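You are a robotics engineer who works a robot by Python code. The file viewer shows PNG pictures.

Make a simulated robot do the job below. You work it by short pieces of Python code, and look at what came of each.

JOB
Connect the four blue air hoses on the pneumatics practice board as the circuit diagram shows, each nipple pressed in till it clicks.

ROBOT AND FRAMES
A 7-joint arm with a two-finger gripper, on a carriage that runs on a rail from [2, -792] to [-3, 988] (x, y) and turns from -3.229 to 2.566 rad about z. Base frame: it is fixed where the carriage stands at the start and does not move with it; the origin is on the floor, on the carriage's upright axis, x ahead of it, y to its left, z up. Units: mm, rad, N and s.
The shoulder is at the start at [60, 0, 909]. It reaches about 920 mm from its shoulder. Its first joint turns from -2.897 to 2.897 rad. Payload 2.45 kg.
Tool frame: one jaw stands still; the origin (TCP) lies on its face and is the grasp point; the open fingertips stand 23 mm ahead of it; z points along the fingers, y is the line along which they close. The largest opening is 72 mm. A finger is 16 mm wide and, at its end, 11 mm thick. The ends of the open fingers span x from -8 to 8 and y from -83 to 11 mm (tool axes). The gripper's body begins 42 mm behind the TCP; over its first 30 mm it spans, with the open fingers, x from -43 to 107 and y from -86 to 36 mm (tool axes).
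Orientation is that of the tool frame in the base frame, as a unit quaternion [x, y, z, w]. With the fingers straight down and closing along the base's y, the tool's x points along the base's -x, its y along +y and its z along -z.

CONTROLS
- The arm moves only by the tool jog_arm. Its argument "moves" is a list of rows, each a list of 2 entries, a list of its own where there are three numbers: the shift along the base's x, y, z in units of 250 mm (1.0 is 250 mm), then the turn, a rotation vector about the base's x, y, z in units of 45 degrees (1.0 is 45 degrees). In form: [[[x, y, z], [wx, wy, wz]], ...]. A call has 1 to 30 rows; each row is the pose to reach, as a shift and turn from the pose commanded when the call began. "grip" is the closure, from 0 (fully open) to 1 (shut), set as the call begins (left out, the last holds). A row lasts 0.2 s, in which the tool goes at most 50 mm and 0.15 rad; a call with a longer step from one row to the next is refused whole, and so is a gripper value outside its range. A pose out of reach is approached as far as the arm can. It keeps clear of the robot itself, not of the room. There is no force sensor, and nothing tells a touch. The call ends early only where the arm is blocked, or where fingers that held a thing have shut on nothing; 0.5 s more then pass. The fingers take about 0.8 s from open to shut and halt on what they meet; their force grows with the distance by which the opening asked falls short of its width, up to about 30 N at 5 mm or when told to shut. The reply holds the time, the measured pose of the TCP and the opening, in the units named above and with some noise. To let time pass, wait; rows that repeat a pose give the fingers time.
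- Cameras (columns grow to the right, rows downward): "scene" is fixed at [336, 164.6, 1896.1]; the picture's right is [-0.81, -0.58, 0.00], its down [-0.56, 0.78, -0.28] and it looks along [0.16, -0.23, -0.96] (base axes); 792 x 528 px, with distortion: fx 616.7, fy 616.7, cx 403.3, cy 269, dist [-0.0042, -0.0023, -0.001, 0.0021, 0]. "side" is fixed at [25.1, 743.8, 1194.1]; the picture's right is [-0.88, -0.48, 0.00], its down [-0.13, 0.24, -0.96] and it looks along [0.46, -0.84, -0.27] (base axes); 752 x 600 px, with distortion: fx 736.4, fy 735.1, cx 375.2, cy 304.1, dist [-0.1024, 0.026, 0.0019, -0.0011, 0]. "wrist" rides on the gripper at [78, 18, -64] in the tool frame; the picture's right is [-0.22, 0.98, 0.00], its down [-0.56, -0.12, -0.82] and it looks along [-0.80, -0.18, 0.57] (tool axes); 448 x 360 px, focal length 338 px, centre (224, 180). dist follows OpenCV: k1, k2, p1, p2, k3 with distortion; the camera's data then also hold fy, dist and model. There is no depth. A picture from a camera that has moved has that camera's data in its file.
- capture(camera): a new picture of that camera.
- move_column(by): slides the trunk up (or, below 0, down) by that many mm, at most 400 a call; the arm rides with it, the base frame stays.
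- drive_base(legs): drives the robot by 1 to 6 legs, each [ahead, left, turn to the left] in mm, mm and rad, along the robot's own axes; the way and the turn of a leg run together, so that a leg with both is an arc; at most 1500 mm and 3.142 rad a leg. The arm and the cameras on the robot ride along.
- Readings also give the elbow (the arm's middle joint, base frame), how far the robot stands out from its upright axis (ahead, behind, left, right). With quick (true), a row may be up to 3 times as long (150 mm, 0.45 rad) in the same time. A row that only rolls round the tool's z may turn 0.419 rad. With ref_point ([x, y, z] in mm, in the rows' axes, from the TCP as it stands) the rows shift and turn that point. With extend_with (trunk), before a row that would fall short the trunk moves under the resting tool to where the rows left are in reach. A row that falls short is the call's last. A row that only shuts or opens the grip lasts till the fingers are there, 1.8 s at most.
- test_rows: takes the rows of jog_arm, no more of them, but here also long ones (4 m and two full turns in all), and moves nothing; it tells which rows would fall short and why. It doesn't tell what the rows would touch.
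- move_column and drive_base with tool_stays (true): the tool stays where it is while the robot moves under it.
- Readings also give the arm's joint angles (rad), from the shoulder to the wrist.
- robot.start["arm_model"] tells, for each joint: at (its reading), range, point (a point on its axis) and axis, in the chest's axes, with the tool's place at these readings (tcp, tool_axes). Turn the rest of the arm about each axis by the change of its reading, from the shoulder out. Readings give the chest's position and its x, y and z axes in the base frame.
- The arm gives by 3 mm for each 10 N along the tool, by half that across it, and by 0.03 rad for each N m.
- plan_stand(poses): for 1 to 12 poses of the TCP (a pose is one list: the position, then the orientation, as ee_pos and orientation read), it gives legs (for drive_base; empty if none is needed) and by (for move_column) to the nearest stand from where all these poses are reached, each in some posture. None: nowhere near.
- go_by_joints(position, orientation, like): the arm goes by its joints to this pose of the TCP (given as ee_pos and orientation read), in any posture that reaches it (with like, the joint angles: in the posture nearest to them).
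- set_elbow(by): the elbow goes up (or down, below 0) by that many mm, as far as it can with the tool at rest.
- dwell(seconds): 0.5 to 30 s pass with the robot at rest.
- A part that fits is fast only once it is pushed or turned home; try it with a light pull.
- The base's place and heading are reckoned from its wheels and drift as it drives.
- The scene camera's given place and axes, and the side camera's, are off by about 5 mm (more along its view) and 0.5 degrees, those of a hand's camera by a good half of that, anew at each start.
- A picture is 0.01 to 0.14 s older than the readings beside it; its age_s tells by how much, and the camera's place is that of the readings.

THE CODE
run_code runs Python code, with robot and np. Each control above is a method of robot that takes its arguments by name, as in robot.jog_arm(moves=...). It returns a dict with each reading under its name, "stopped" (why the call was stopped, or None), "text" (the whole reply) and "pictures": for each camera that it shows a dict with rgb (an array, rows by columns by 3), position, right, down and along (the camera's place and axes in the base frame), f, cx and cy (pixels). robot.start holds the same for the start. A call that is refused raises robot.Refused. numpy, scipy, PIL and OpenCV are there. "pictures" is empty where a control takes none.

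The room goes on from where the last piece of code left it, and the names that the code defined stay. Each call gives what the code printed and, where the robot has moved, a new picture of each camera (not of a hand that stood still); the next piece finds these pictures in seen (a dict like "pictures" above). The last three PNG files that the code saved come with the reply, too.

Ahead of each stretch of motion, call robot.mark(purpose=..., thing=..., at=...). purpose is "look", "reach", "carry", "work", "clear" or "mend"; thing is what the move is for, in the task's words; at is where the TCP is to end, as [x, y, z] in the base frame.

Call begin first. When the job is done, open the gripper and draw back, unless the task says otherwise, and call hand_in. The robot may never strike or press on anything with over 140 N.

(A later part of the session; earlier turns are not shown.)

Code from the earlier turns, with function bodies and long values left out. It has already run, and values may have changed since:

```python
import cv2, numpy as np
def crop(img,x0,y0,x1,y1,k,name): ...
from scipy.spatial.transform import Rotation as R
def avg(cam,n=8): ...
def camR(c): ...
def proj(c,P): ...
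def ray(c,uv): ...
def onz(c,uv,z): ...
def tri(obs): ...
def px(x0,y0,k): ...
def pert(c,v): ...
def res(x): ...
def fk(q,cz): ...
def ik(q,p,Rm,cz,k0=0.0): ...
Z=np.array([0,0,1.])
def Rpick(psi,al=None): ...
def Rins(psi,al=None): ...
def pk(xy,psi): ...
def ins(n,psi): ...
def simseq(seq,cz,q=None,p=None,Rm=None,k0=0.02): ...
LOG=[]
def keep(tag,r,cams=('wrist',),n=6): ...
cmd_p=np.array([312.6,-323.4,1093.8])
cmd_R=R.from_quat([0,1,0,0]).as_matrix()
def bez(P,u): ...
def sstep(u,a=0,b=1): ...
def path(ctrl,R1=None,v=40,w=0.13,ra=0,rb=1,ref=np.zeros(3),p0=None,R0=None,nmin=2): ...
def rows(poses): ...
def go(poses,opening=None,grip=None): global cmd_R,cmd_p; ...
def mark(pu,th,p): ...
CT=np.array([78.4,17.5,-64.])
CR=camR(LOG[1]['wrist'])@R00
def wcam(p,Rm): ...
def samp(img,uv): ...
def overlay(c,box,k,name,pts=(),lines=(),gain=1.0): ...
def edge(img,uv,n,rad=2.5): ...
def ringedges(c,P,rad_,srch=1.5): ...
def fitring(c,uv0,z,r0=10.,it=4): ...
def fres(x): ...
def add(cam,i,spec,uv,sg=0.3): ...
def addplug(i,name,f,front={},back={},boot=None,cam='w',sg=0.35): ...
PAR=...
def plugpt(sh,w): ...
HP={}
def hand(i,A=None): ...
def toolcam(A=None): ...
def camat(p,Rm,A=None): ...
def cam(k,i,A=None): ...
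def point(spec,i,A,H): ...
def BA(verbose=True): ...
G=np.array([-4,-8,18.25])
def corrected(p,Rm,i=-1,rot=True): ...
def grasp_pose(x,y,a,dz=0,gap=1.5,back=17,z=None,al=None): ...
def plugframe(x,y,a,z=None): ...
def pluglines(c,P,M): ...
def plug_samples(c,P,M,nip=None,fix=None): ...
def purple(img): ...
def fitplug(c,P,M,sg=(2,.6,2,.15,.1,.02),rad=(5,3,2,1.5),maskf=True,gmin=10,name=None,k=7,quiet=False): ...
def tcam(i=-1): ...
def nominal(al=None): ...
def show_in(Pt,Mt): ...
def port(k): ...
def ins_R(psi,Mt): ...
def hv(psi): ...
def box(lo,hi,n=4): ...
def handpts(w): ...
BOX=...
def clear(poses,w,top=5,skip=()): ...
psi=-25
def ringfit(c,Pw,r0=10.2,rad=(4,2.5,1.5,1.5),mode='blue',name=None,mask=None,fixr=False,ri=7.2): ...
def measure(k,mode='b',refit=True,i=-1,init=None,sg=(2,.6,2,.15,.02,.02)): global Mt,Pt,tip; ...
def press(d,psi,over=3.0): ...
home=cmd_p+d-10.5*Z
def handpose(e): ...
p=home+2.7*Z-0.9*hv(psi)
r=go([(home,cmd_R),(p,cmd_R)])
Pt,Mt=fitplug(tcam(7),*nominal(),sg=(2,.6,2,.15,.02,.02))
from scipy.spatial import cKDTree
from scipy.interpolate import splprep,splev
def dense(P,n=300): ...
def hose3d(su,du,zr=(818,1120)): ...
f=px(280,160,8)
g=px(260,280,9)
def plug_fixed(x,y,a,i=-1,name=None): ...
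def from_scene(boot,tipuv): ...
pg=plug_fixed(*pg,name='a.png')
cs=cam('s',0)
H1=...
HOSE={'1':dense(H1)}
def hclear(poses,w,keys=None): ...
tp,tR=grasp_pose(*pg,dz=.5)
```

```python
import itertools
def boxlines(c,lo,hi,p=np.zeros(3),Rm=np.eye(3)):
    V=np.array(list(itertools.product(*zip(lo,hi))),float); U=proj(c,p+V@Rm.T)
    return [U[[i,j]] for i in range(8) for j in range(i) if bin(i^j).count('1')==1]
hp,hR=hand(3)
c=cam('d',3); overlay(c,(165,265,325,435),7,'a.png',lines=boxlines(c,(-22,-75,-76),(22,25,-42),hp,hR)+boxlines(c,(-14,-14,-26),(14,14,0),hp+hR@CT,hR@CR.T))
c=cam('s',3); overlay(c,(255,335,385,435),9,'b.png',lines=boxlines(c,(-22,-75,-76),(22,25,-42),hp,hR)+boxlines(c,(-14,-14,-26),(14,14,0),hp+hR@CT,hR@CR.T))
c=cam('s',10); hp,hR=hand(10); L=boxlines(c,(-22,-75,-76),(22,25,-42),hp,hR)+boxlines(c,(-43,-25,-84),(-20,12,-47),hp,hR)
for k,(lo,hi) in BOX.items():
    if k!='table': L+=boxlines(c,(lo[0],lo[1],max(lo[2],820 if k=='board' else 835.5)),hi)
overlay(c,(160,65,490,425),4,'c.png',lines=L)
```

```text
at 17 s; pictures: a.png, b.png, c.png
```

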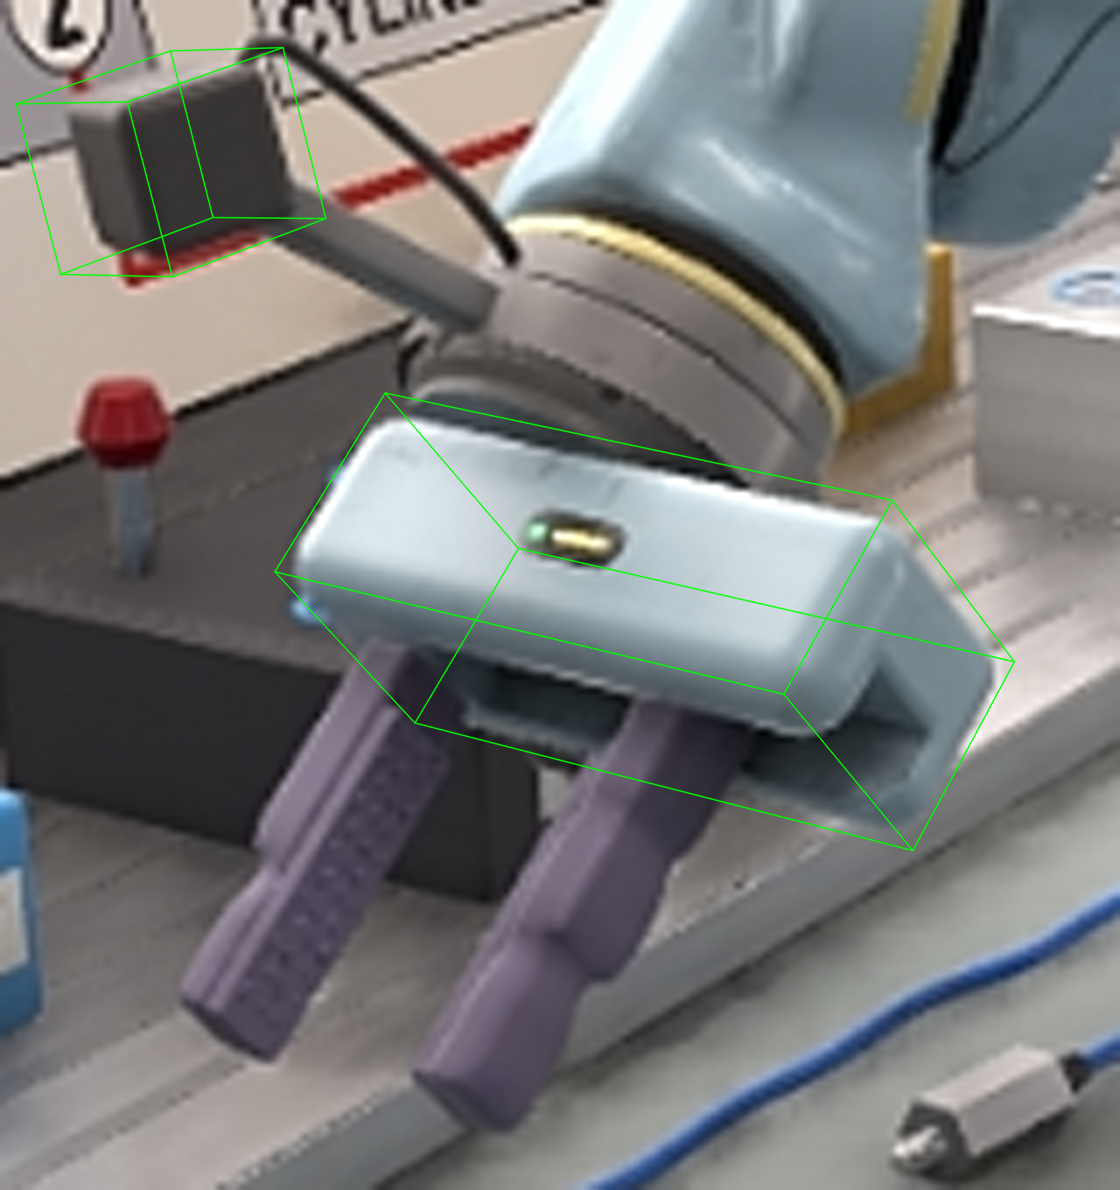

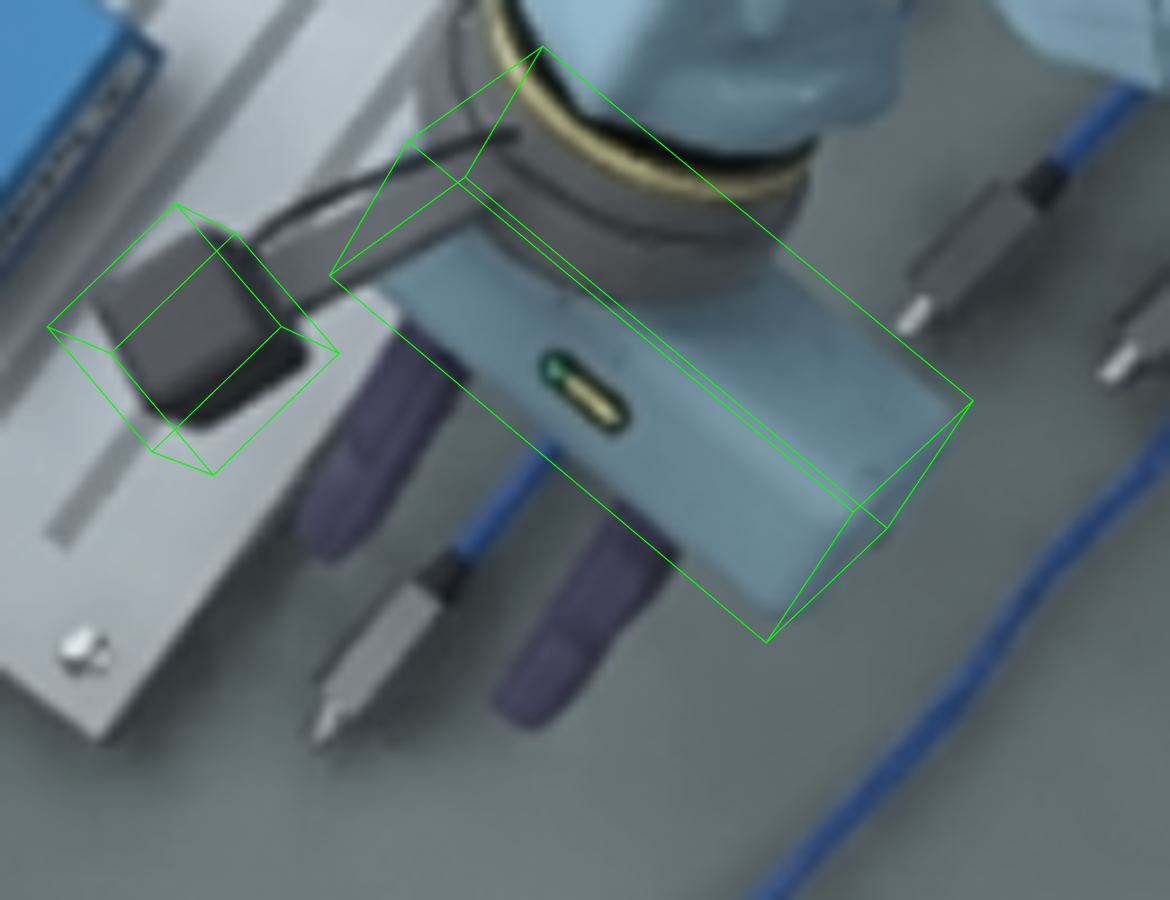

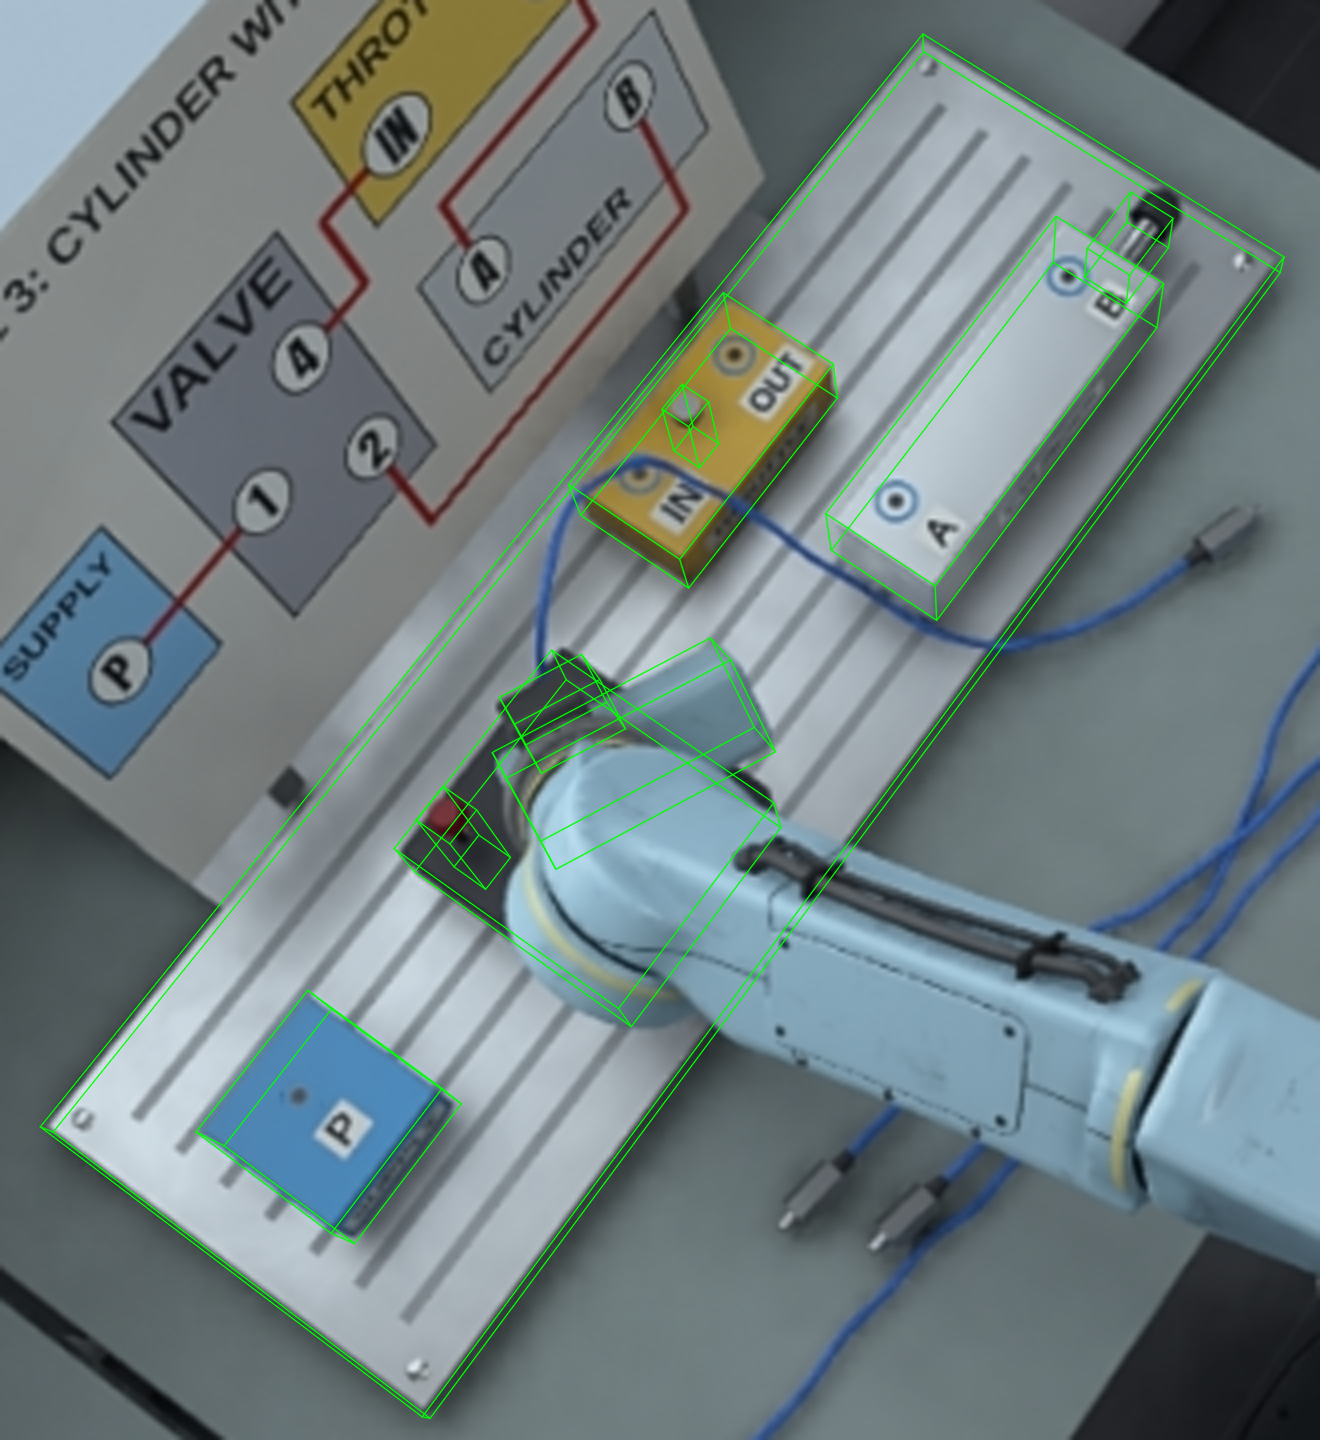

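```python
def hover(tp,tR,up=40):
    a=tR[:,2].copy(); a[2]=0; a/=np.linalg.norm(a); return tp+up*Z+0.25*up*tR[:,1]-6*a
def release_rows(home):
    y=cmd_R[:,1]; z=cmd_R[:,2]; p=home+0.7*Z
    return [(p+0.3*y,cmd_R),(p+1.5*y,cmd_R),(p+3*y-5*z,cmd_R),(p+4*y-18*z,cmd_R)]
def check(pl,w):
    t_=robot.test_rows(moves=rows(pl))['text']; print(len(pl),t_); m=clear(pl,w); hclear(pl,w); assert 'every row' in t_; return m
tp,tR=grasp_pose(491.7+17*np.cos(np.radians(-95)),-255.7+17*np.sin(np.radians(-95)),np.radians(-95),gap=2.5); clear([(tp,tR)],28,skip=('table',))
pre=hover(tp,tR); rl=release_rows(home); p0=rl[-1][0]
pl=path([p0-110*cmd_R[:,2],pre+[0,60,110],pre],tR,p0=p0,ra=.12,rb=.9,v=42)
check(rl+pl,28)
mark('clear','let go of the nipple in valve port 4',pl[1][0])
r=go(rl+pl[:2],opening=28)
mark('reach','first blue air hose, other nipple',pre)
r=go(pl[2:]); e=keep('pre2',r,('wrist','side','scene'))
P,M=fitplug(cam('w',len(LOG)-1),*plugframe(*pg),sg=(3,3,.5,.01,.01,.1),name='a.png'); print(P,np.degrees(np.arctan2(M[1,0],M[0,0])))
```

```text
clearance [(('body', 'cyl'), (10.7, 0)), (('body', 'board'), (16.5, 0)), (('mov', 'board'), (20.3, 0)), (('motor', 'board'), (32.5, 0)), (('mov', 'cyl'), (46.6, 0))]
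25 every row is in reach
clearance [(('mov', 'valve'), (6.5, 0)), (('fix', 'valve'), (6.9, 0)), (('cam', 'valve'), (12.4, 1)), (('fix', 'lever'), (25.7, 3)), (('body', 'cyl'), (25.8, 24))]
hose 1 [(3, 'fix'), (4, 'fix'), (6, 'fix'), (12, 'fix'), (19, 'fix'), (33, 'fix'), (43, 'fix'), (55, 'fix'), (67, 'fix'), (80, 'fix'), (94, 'fix'), (102, 'motor'), (107, 'motor'), (112, 'motor'), (117, 'fix'), (113, 'fix'), (109, 'fix'), (106, 'fix'), (103, 'fix'), (100, 'fix'), (95, 'fix'), (86, 'fix'), (70, 'mov'), (48, 'mov'), (33, 'mov')]
pre2 11 stop None t 23.1 p [ 473.7 -236.5  879.1] p-cmd [ 0.9   0.07 -2.8 ] rot [-0.0027  0.0013 -0.0007] w 27.4 q [ 0.298  0.258  0.089  1.862 -1.4    1.361 -1.576] chest [ -0.4  -0.2 749. ]
   cam in tool [ 78.74  17.29 -64.51] [-0.7989 -0.1784  0.5744]
fit [ 0.136  0.515  0.755  0.004  0.009 -0.001] sd [0.09  0.12  0.451 0.006 0.01  0.004] n 98 med 0.14 {'F0': -0.03, 'N': -0.4, 'L180': -0.1, 'F60': -0.1, 'L0': -0.06, 'B120': 0.17, 'F120': -0.06, 'L60': 0.05, 'B60': 0.01, 'B0': -0.41, 'L120': -0.06, 'T': 0.44}
[ 487.36909799 -272.33205941  827.71804631] -106.25906897902118
at 23 s; pictures: scene, wrist, side, a.png
```

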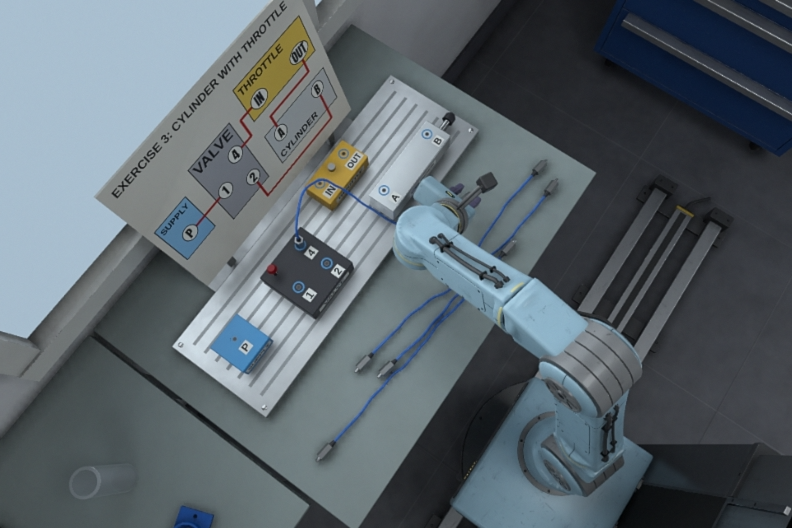

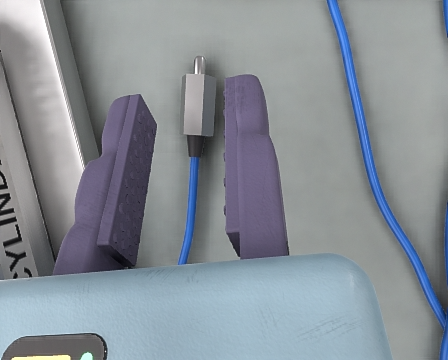

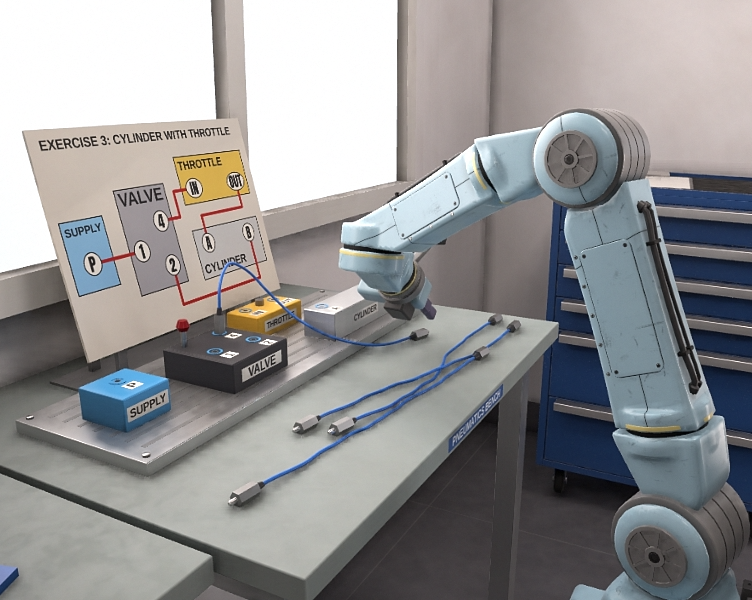

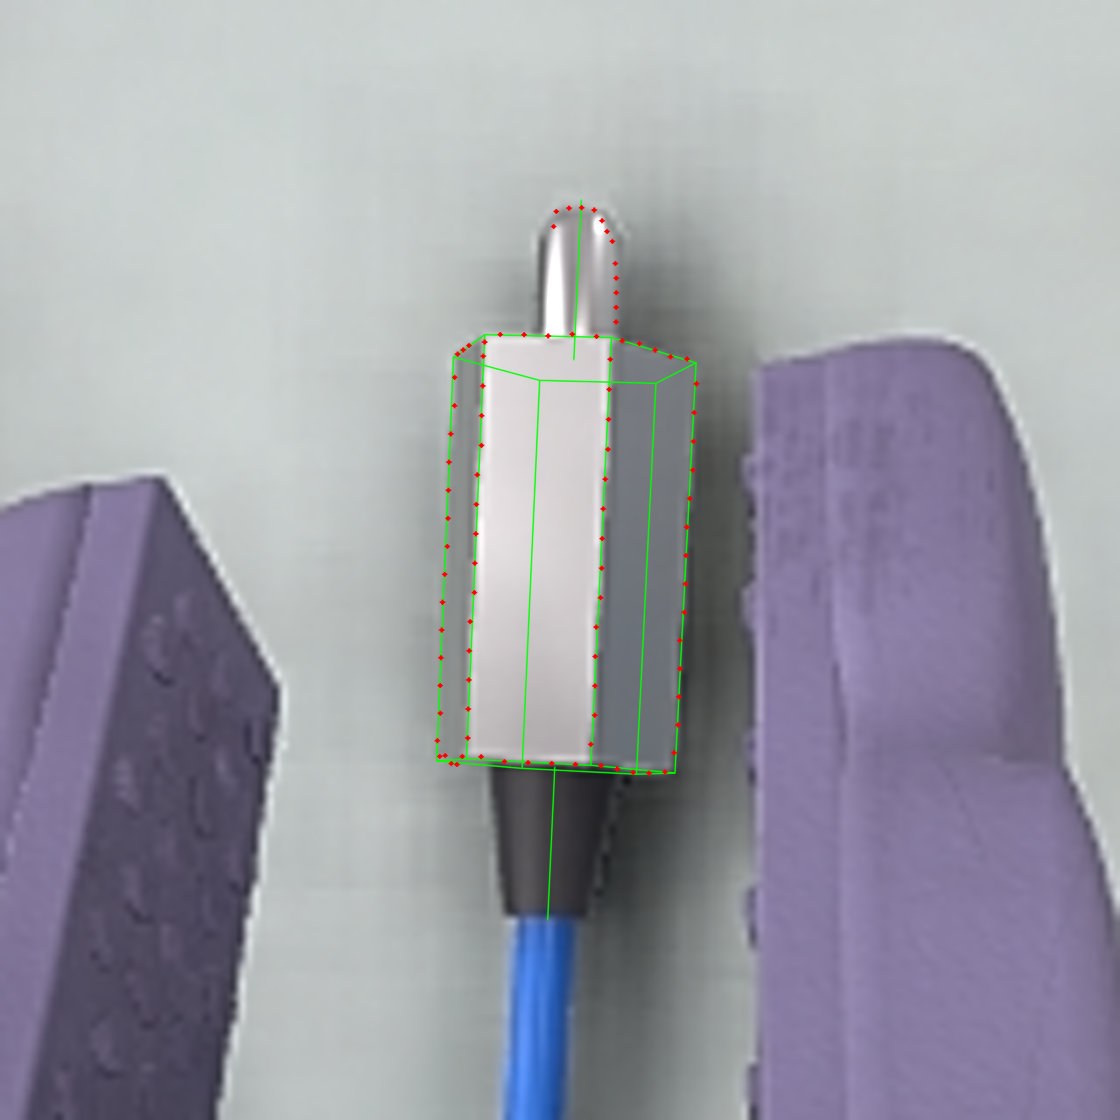

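```python
HP.clear()
for i in range(1,len(LOG)): print(LOG[i]['tag'],(LOG[i]['cp']-hand(i)[0]).round(2),R.from_matrix(hand(i)[1]@LOG[i]['cR'].T).as_rotvec().round(4))
cen=P-17*M[:,0]; ya=np.radians(-96)
tp,tR=grasp_pose(cen[0]+17*np.cos(ya),cen[1]+17*np.sin(ya),ya,gap=3,dz=0.4,back=17.5); clear([(tp,tR)],28,skip=('table',))
p1,R1=corrected(tp,tR,rot=False)
mark('reach','first blue air hose, other nipple',p1)
r=go(path([p1+[0,0,18]+1.5*tR[:,1],p1],R1,v=18)); e=keep('g2',r,('wrist',))
def near_check(P,M,sg=(2,2,.7,.01,.01,.05)):
    hp,hR=hand(-1); Pq,Mq=fitplug(tcam(),hR.T@(P-hp),hR.T@M,sg=sg,quiet=True); show_in(Pq,Mq)
    d=hR@(Pq-17*Mq[:,0]-(G-[0,.7,0])); print('shift to ideal',d.round(2)); return d
d=near_check(P,M)
assert np.linalg.norm(d)<4.5
d[2]=np.clip(d[2]-.3,-1,1)
r=go([(cmd_p+d*.6,cmd_R),(cmd_p+d,cmd_R)],grip=1.0); e=keep('c2',r,('wrist',))
Pt,Mt=fitplug(tcam(),*nominal(),sg=(2,.6,2,.15,.02,.03),name='a.png'); show_in(Pt,Mt)
```

```text
col [ 0.16  0.93 -0.22] [0.0001 0.0004 0.    ]
mid [-0.16 -1.96 -3.09] [ 0.0009  0.0057 -0.0024]
pre1 [0.89 1.35 0.47] [0.0046 0.0008 0.0015]
g1 [-0.61  0.62  0.61] [ 0.0017 -0.0039 -0.0045]
c1 [-0.97  0.96  0.53] [ 0.002  -0.0051 -0.0045]
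a1 [-1.07 -0.65  0.64] [-0.0004 -0.0014  0.0002]
b1 [-0.66 -0.53  0.74] [ 0.0056 -0.0009  0.0014]
p1 [ 0.71 -1.1  -5.7 ] [ 0.0011 -0.0131  0.0014]
p1b [ 2.05 -2.83 -5.27] [ 0.0029 -0.0063 -0.001 ]
pull1 [-1.43 -0.73  2.98] [ 0.0072  0.0011 -0.0001]
pre2 [-0.98 -0.2   2.58] [-0.0038  0.0011 -0.0004]
clearance [(('body', 'cyl'), (9.4, 0)), (('body', 'board'), (16.9, 0)), (('mov', 'board'), (20.1, 0)), (('motor', 'board'), (31.3, 0)), (('mov', 'cyl'), (45.8, 0))]
g2 12 stop None t 24.3 p [ 481.5 -243.7  843.1] p-cmd [ 0.04 -0.48 -1.78] rot [-0.0015 -0.0009  0.0022] w 27.4 q [ 0.339  0.325  0.129  1.885 -1.436  1.328 -1.47 ] chest [ -0.4  -0.2 748.8]
   cam in tool [ 78.16  17.23 -64.78] [-0.7981 -0.1766  0.5762]
centre [ -4.69 -11.39  19.96] tip [12.02 -6.48 40.26] alpha 50.54 side 10.53
shift to ideal [ 2.59 -1.15 -1.62]
c2 13 stop None t 24.9 p [ 483.6 -244.3  842.9] p-cmd [-0.44  0.07 -0.98] rot [-0.0015 -0.0009  0.0022] w 14.4 q [ 0.337  0.33   0.129  1.876 -1.436  1.33  -1.471] chest [ -0.5  -0.1 748.9]
   cam in tool [ 79.13  17.3  -65.19] [-0.7981 -0.1782  0.5757]
fit [ 1.372  0.254 -1.225 -0.018 -0.006  0.014] sd [0.092 0.097 0.348 0.008 0.008 0.004] n 62 med 0.1 {'F0': 0.05, 'L180': -0.08, 'F60': 0.06, 'L0': -0.11, 'F120': -0.09, 'L60': 0.09, 'B60': -0.01, 'B0': -0.53, 'L120': -0.04, 'T': -0.04}
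centre [-4.06 -7.55 20.09] tip [13.26 -7.94 40.48] alpha 49.67 side -0.83
at 25 s; pictures: scene, wrist, side, a.png
```

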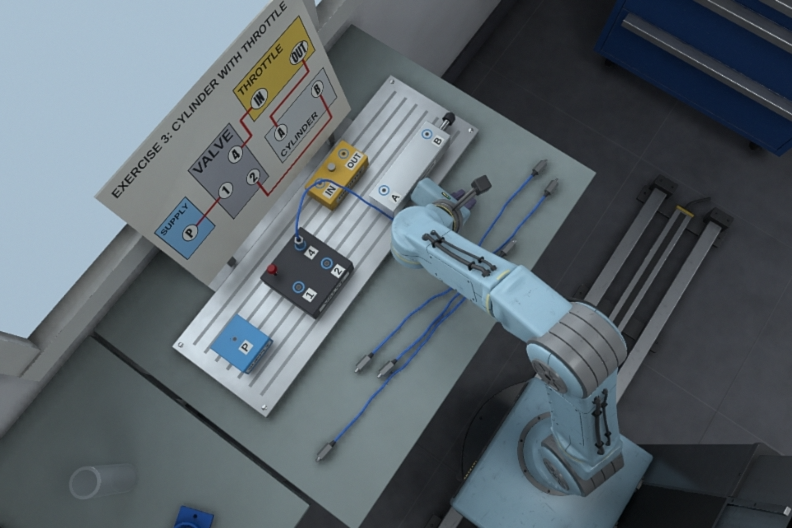

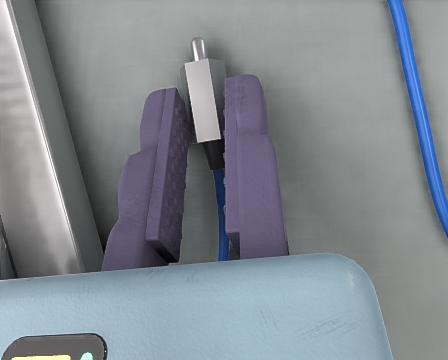

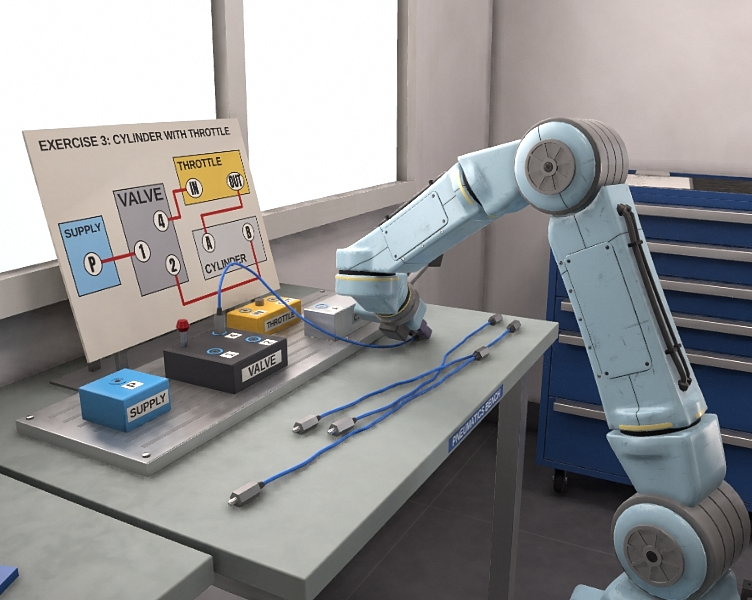

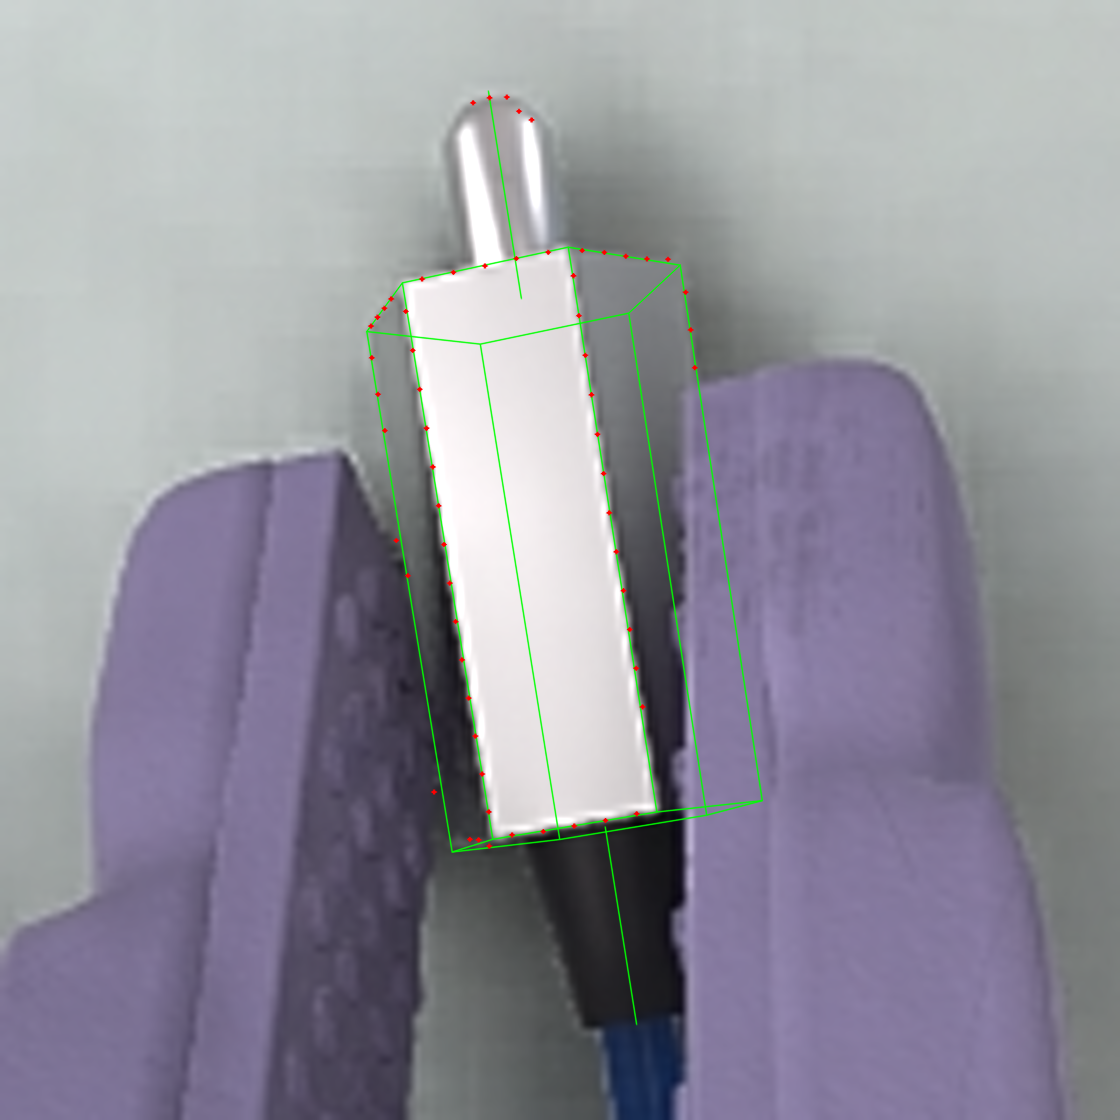

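```python
HOSE={'1':port('4')+np.outer(np.arange(0,80,4),Z)}
tip=Pt+9.5*Mt[:,0]; psi=3; R1=ins_R(psi,Mt); t0=cmd_p+cmd_R@tip
goal=port('IN')-30*hv(psi)+22*Z
pl=path([t0+[-15,0,170],goal+[-90,-70,120],goal],R1,ref=tip,ra=0.08,rb=0.8,v=32,w=0.12)
check(pl[1:],15); clear([(port('IN')-0.5*Z-R1@Pt,R1)],21); print([(p+Rm@tip).round().tolist() for p,Rm in pl])
mark('carry','first blue air hose, nipple to throttle IN',pl[-1][0])
r=go(pl[:-4]); rest=pl[-4:]; e=keep('m2',r,('wrist','side','scene'))
```

```text
22 every row is in reach
clearance [(('body', 'cyl'), (19.0, 0)), (('mov', 'throttle'), (39.0, 21)), (('fix', 'throttle'), (39.4, 21)), (('mov', 'knob'), (41.7, 21)), (('fix', 'table'), (43.1, 0))]
hose 1 [(149, 'wrist'), (160, 'wrist'), (174, 'wrist'), (190, 'wrist'), (203, 'wrist'), (215, 'motor'), (220, 'motor'), (219, 'motor'), (218, 'motor'), (218, 'motor'), (218, 'motor'), (218, 'motor'), (216, 'fix'), (206, 'fix'), (196, 'fix'), (184, 'fix'), (171, 'fix'), (153, 'fix'), (131, 'fix'), (112, 'fix'), (98, 'body'), (88, 'body')]
clearance [(('mov', 'knob'), (3.8, 0)), (('mov', 'throttle'), (6.9, 0)), (('fix', 'throttle'), (7.4, 0)), (('fix', 'knob'), (35.7, 0)), (('cam', 'cyl'), (37.7, 0))]
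[[487.0, -284.0, 842.0], [487.0, -282.0, 868.0], [490.0, -278.0, 893.0], [494.0, -274.0, 911.0], [499.0, -269.0, 924.0], [504.0, -264.0, 935.0], [510.0, -259.0, 944.0], [516.0, -253.0, 951.0], [522.0, -248.0, 957.0], [529.0, -242.0, 962.0], [537.0, -236.0, 966.0], [544.0, -229.0, 969.0], [552.0, -223.0, 971.0], [561.0, -216.0, 972.0], [571.0, -208.0, 972.0], [581.0, -200.0, 971.0], [592.0, -190.0, 968.0], [606.0, -180.0, 963.0], [622.0, -166.0, 954.0], [644.0, -150.0, 939.0], [663.0, -134.0, 921.0], [679.0, -122.0, 904.0], [687.0, -116.0, 894.0]]
m2 14 stop None t 29.4 p [ 606.7 -157.5  993.9] p-cmd [-0.14  1.87 -0.02] rot [0.0041 0.0008 0.0009] w 14.4 q [ 0.508  0.253  0.188  1.436  0.017  0.984 -0.798] chest [ -0.4  -0.2 748.8]
   cam in tool [ 78.5   17.79 -62.34] [-0.8    -0.1784  0.573 ]
at 29 s; pictures: scene, wrist, side
```

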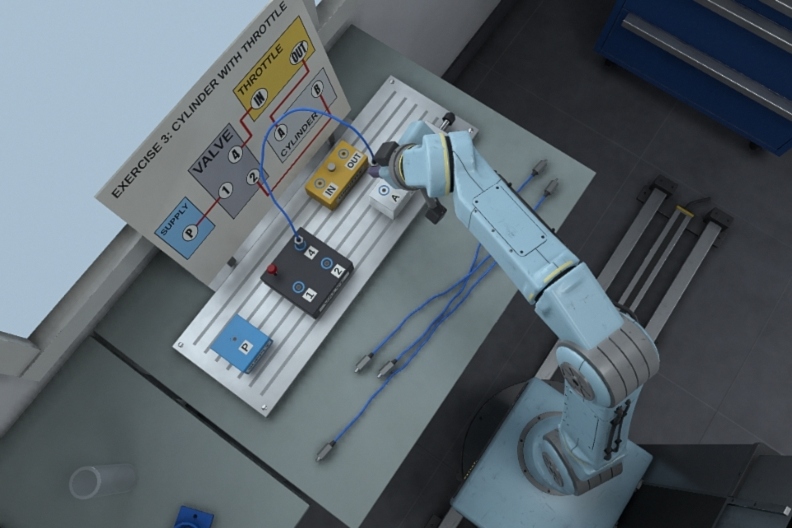

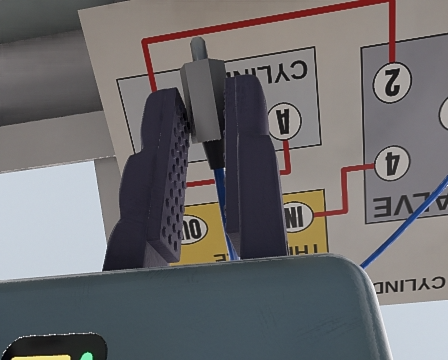

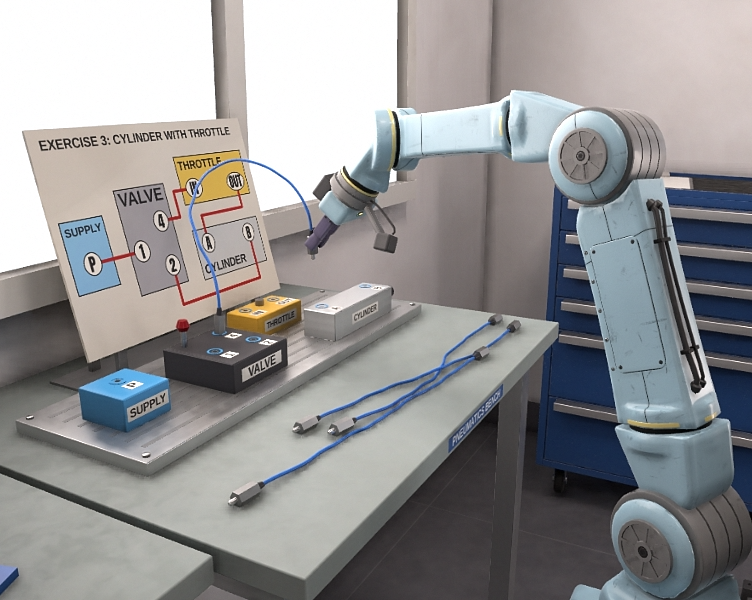

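```python
Pt,Mt=fitplug(tcam(),Pt,Mt,sg=(2,.6,1,.15,.02,.03)); show_in(Pt,Mt)
tip=Pt+9.5*Mt[:,0]; tR=ins_R(psi,Mt); OFF=np.array([-0.8,-0.4,1.2])
p1=port('IN')+3.5*Z-tR@tip+OFF
pl=path([p1+[-6,-4,40],p1],tR,v=28); clear(pl,15)
mark('carry','first blue air hose, nipple to throttle IN',p1)
r=go(pl); e=keep('b2',r,('wrist','side'))
uv,d1,d2_=measure('IN',mode='blue',init=(Pt,Mt),sg=(2,.6,1,.15,.02,.03))
```

```text
fit [ 0.191 -0.031 -0.535 -0.008 -0.028  0.002] sd [0.066 0.064 0.24  0.005 0.009 0.003] n 88 med 0.12 {'F0': 0.04, 'N': -0.06, 'L180': -0.03, 'F60': -0.03, 'L0': -0.04, 'B120': -0.04, 'F120': 0.08, 'L60': 0.11, 'B60': -0.02, 'B0': -0.05, 'L120': -0.04, 'T': -0.05}
centre [-4.34 -7.52 20.58] tip [13.52 -7.98 40.48] alpha 48.09 side -1.00
clearance [(('mov', 'knob'), (15.1, 6)), (('mov', 'throttle'), (21.6, 6)), (('fix', 'throttle'), (22.1, 6)), (('fix', 'knob'), (37.4, 6)), (('cam', 'cyl'), (40.4, 6))]
b2 15 stop None t 31.2 p [ 699.6 -109.3  914.9] p-cmd [ 1.04 -0.74 -0.91] rot [-0.0026  0.0008 -0.002 ] w 14.4 q [ 0.339  0.447  0.173  1.396  0.01   0.703 -0.555] chest [ -0.4  -0.2 748.8]
   cam in tool [ 78.67  17.38 -65.42] [-0.7994 -0.1773  0.5741]
fit [-0.002  0.009 -0.044 -0.002  0.006 -0.001] sd [0.06  0.069 0.255 0.005 0.008 0.003] n 85 med 0.11 {'F0': -0.04, 'N': 0.04, 'L180': -0.01, 'F60': -0.03, 'L0': 0.01, 'F120': -0.02, 'L60': 0.14, 'B60': 0.07, 'B0': -0.13, 'L120': -0.01, 'T': 0.23}
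centre [-4.38 -7.52 20.61] tip [13.37 -7.96 40.62] alpha 48.43 side -0.93
tip [ 716.34 -116.26  876.19] axis [ 0.004 -0.001 -1.   ] port-tip by pose [ 0.35  1.71 -4.12]
ring [ 0.3   0.98 -1.15 -0.48] dist 126.8 n 75 rms 0.29 uv [201.31  26.81]
port-tip by ring [-0.37  2.09 -2.82]
ring [ 0.34  0.98 -0.   -0.5 ] dist 126.8 n 77 rms 0.32 uv [201.41  26.76]
port-tip by ray [ 0.71  2.   -3.19]
at 31 s; pictures: scene, wrist, side, a.png, b.png
```

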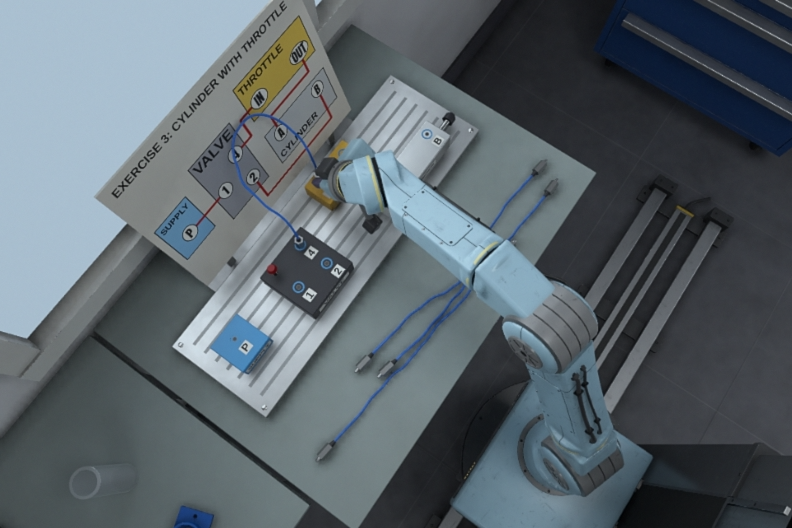

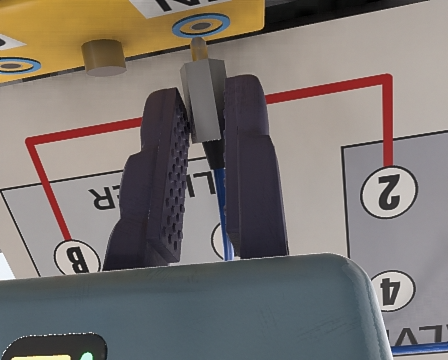

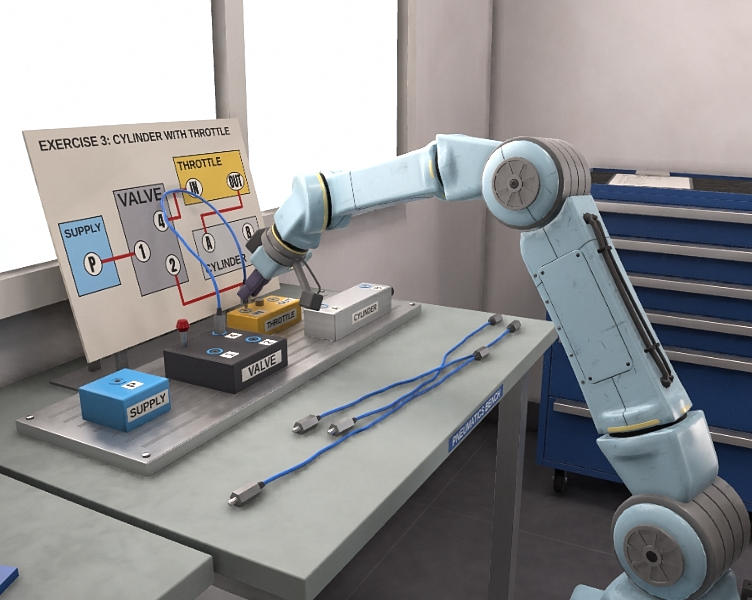

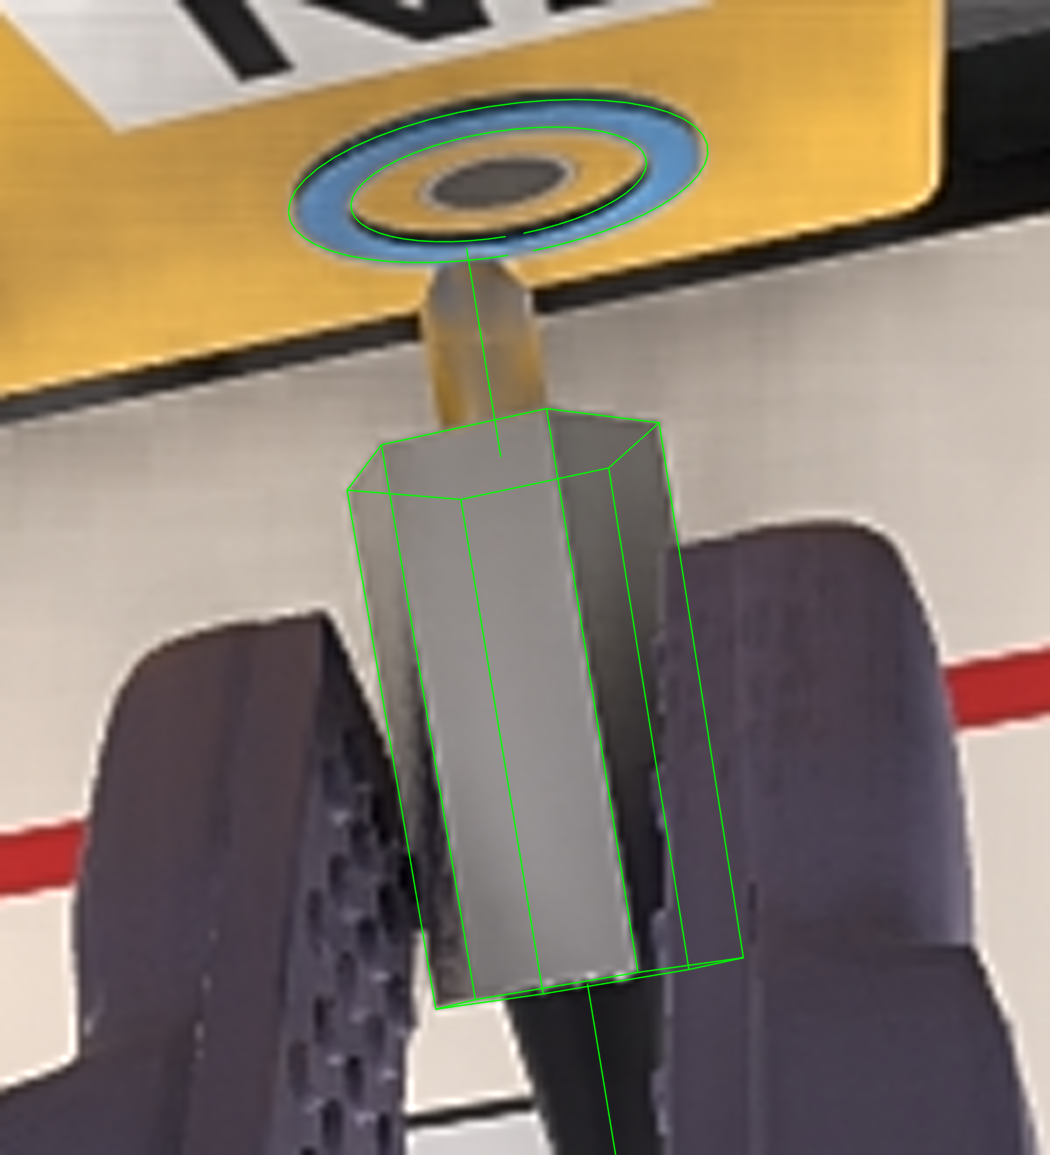

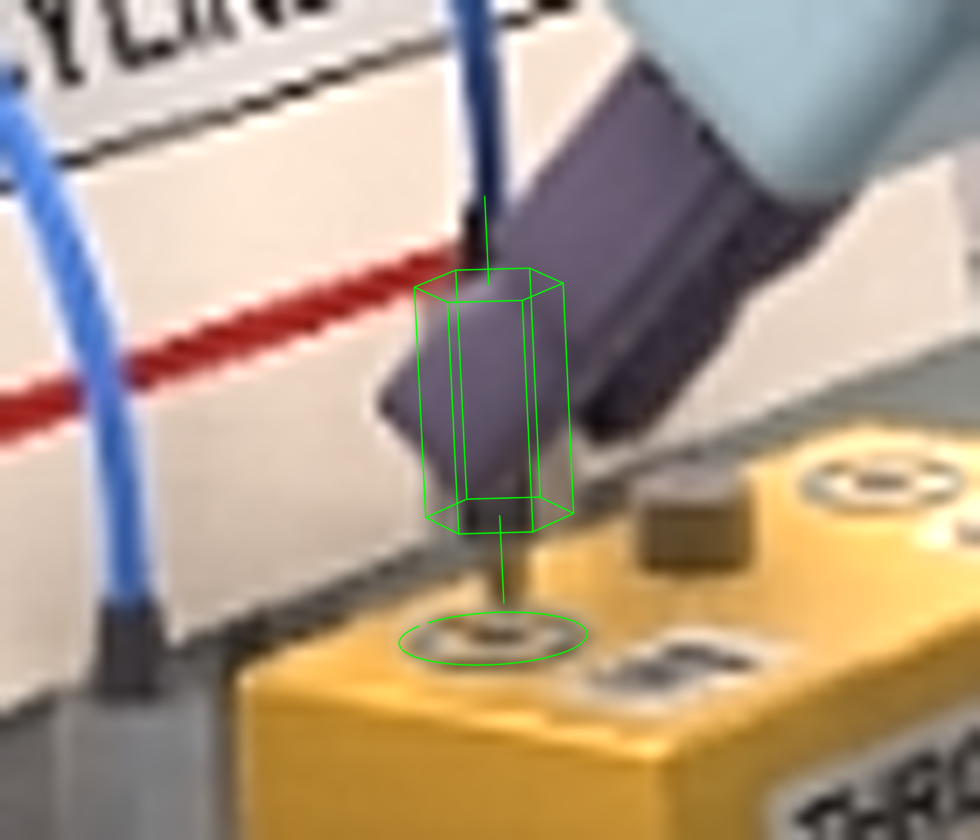

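```python
def press(d,psi,full=16.5):
    p=cmd_p+np.r_[d[:2],0]; z=d[2]; L=[(p+Z*z*.5,cmd_R)]
    for dep in [1.5,5.5,9.5,13.2,full]: L.append((p+Z*(z-dep)+0.27*np.clip(dep-6,0,9)*hv(psi),cmd_R))
    return L
def depth(k,i=-1):
    hp,hR=hand(i); return port(k)-(hp+hR@tip)
def seatpic(idx,name='c.png',gain=1.5): crop(np.hstack([LOG[i]['wrist']['rgb'][20:165,150:260] for i in idx])*gain,0,0,110*len(idx),145,6,name)
def press_pull(k,d,psi,label):
    global home
    pl=press(d,psi); home=cmd_p+d-10.3*Z
    mark('work','press the nipple into '+label,pl[-1][0])
    r=go(pl); keep('press',r,('wrist',)); dd=depth(k); print('port-tip',dd.round(2))
    if dd[2]<8.3: seatpic([-2,-1]); print('NOT HOME'); return False
    pull(k,psi,label); return True
def pull(k,psi,label):
    p=home+2.7*Z-0.8*hv(psi); mark('work','light pull on the nipple in '+label,p)
    r=go([(home,cmd_R),(p,cmd_R)]); keep('pull',r,('wrist','scene','side')); print('port-tip',depth(k).round(2)); seatpic([-2,-1])
add('w',15,('pt','IN'),uv,.25)
press_pull('IN',np.array([0.4,2.0,-3.3]),psi,'throttle IN')
```

```text
press 16 stop None t 33.0 p [ 699.9 -107.6  903.1] p-cmd [-1.48 -1.17  7.09] rot [-0.0086 -0.0083 -0.0023] w 14.4 q [ 0.333  0.456  0.176  1.426  0.024  0.648 -0.543] chest [ -0.3   0.6 748. ]
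   cam in tool [ 77.58  16.99 -62.69] [-0.7992 -0.178   0.574 ]
port-tip [-1.98 -0.46  8.54]
pull 17 stop None t 33.8 p [ 699.4 -107.9  902.8] p-cmd [ 1.24 -1.3  -2.11] rot [-0.0044  0.0007 -0.0027] w 14.4 q [ 0.337  0.452  0.176  1.426  0.023  0.66  -0.548] chest [  0.9   0.5 747.7]
   cam in tool [ 77.63  17.16 -63.47] [-0.8005 -0.1767  0.5728]
port-tip [-0.43  0.05  8.15]
at 34 s; pictures: scene, wrist, side, c.png
```

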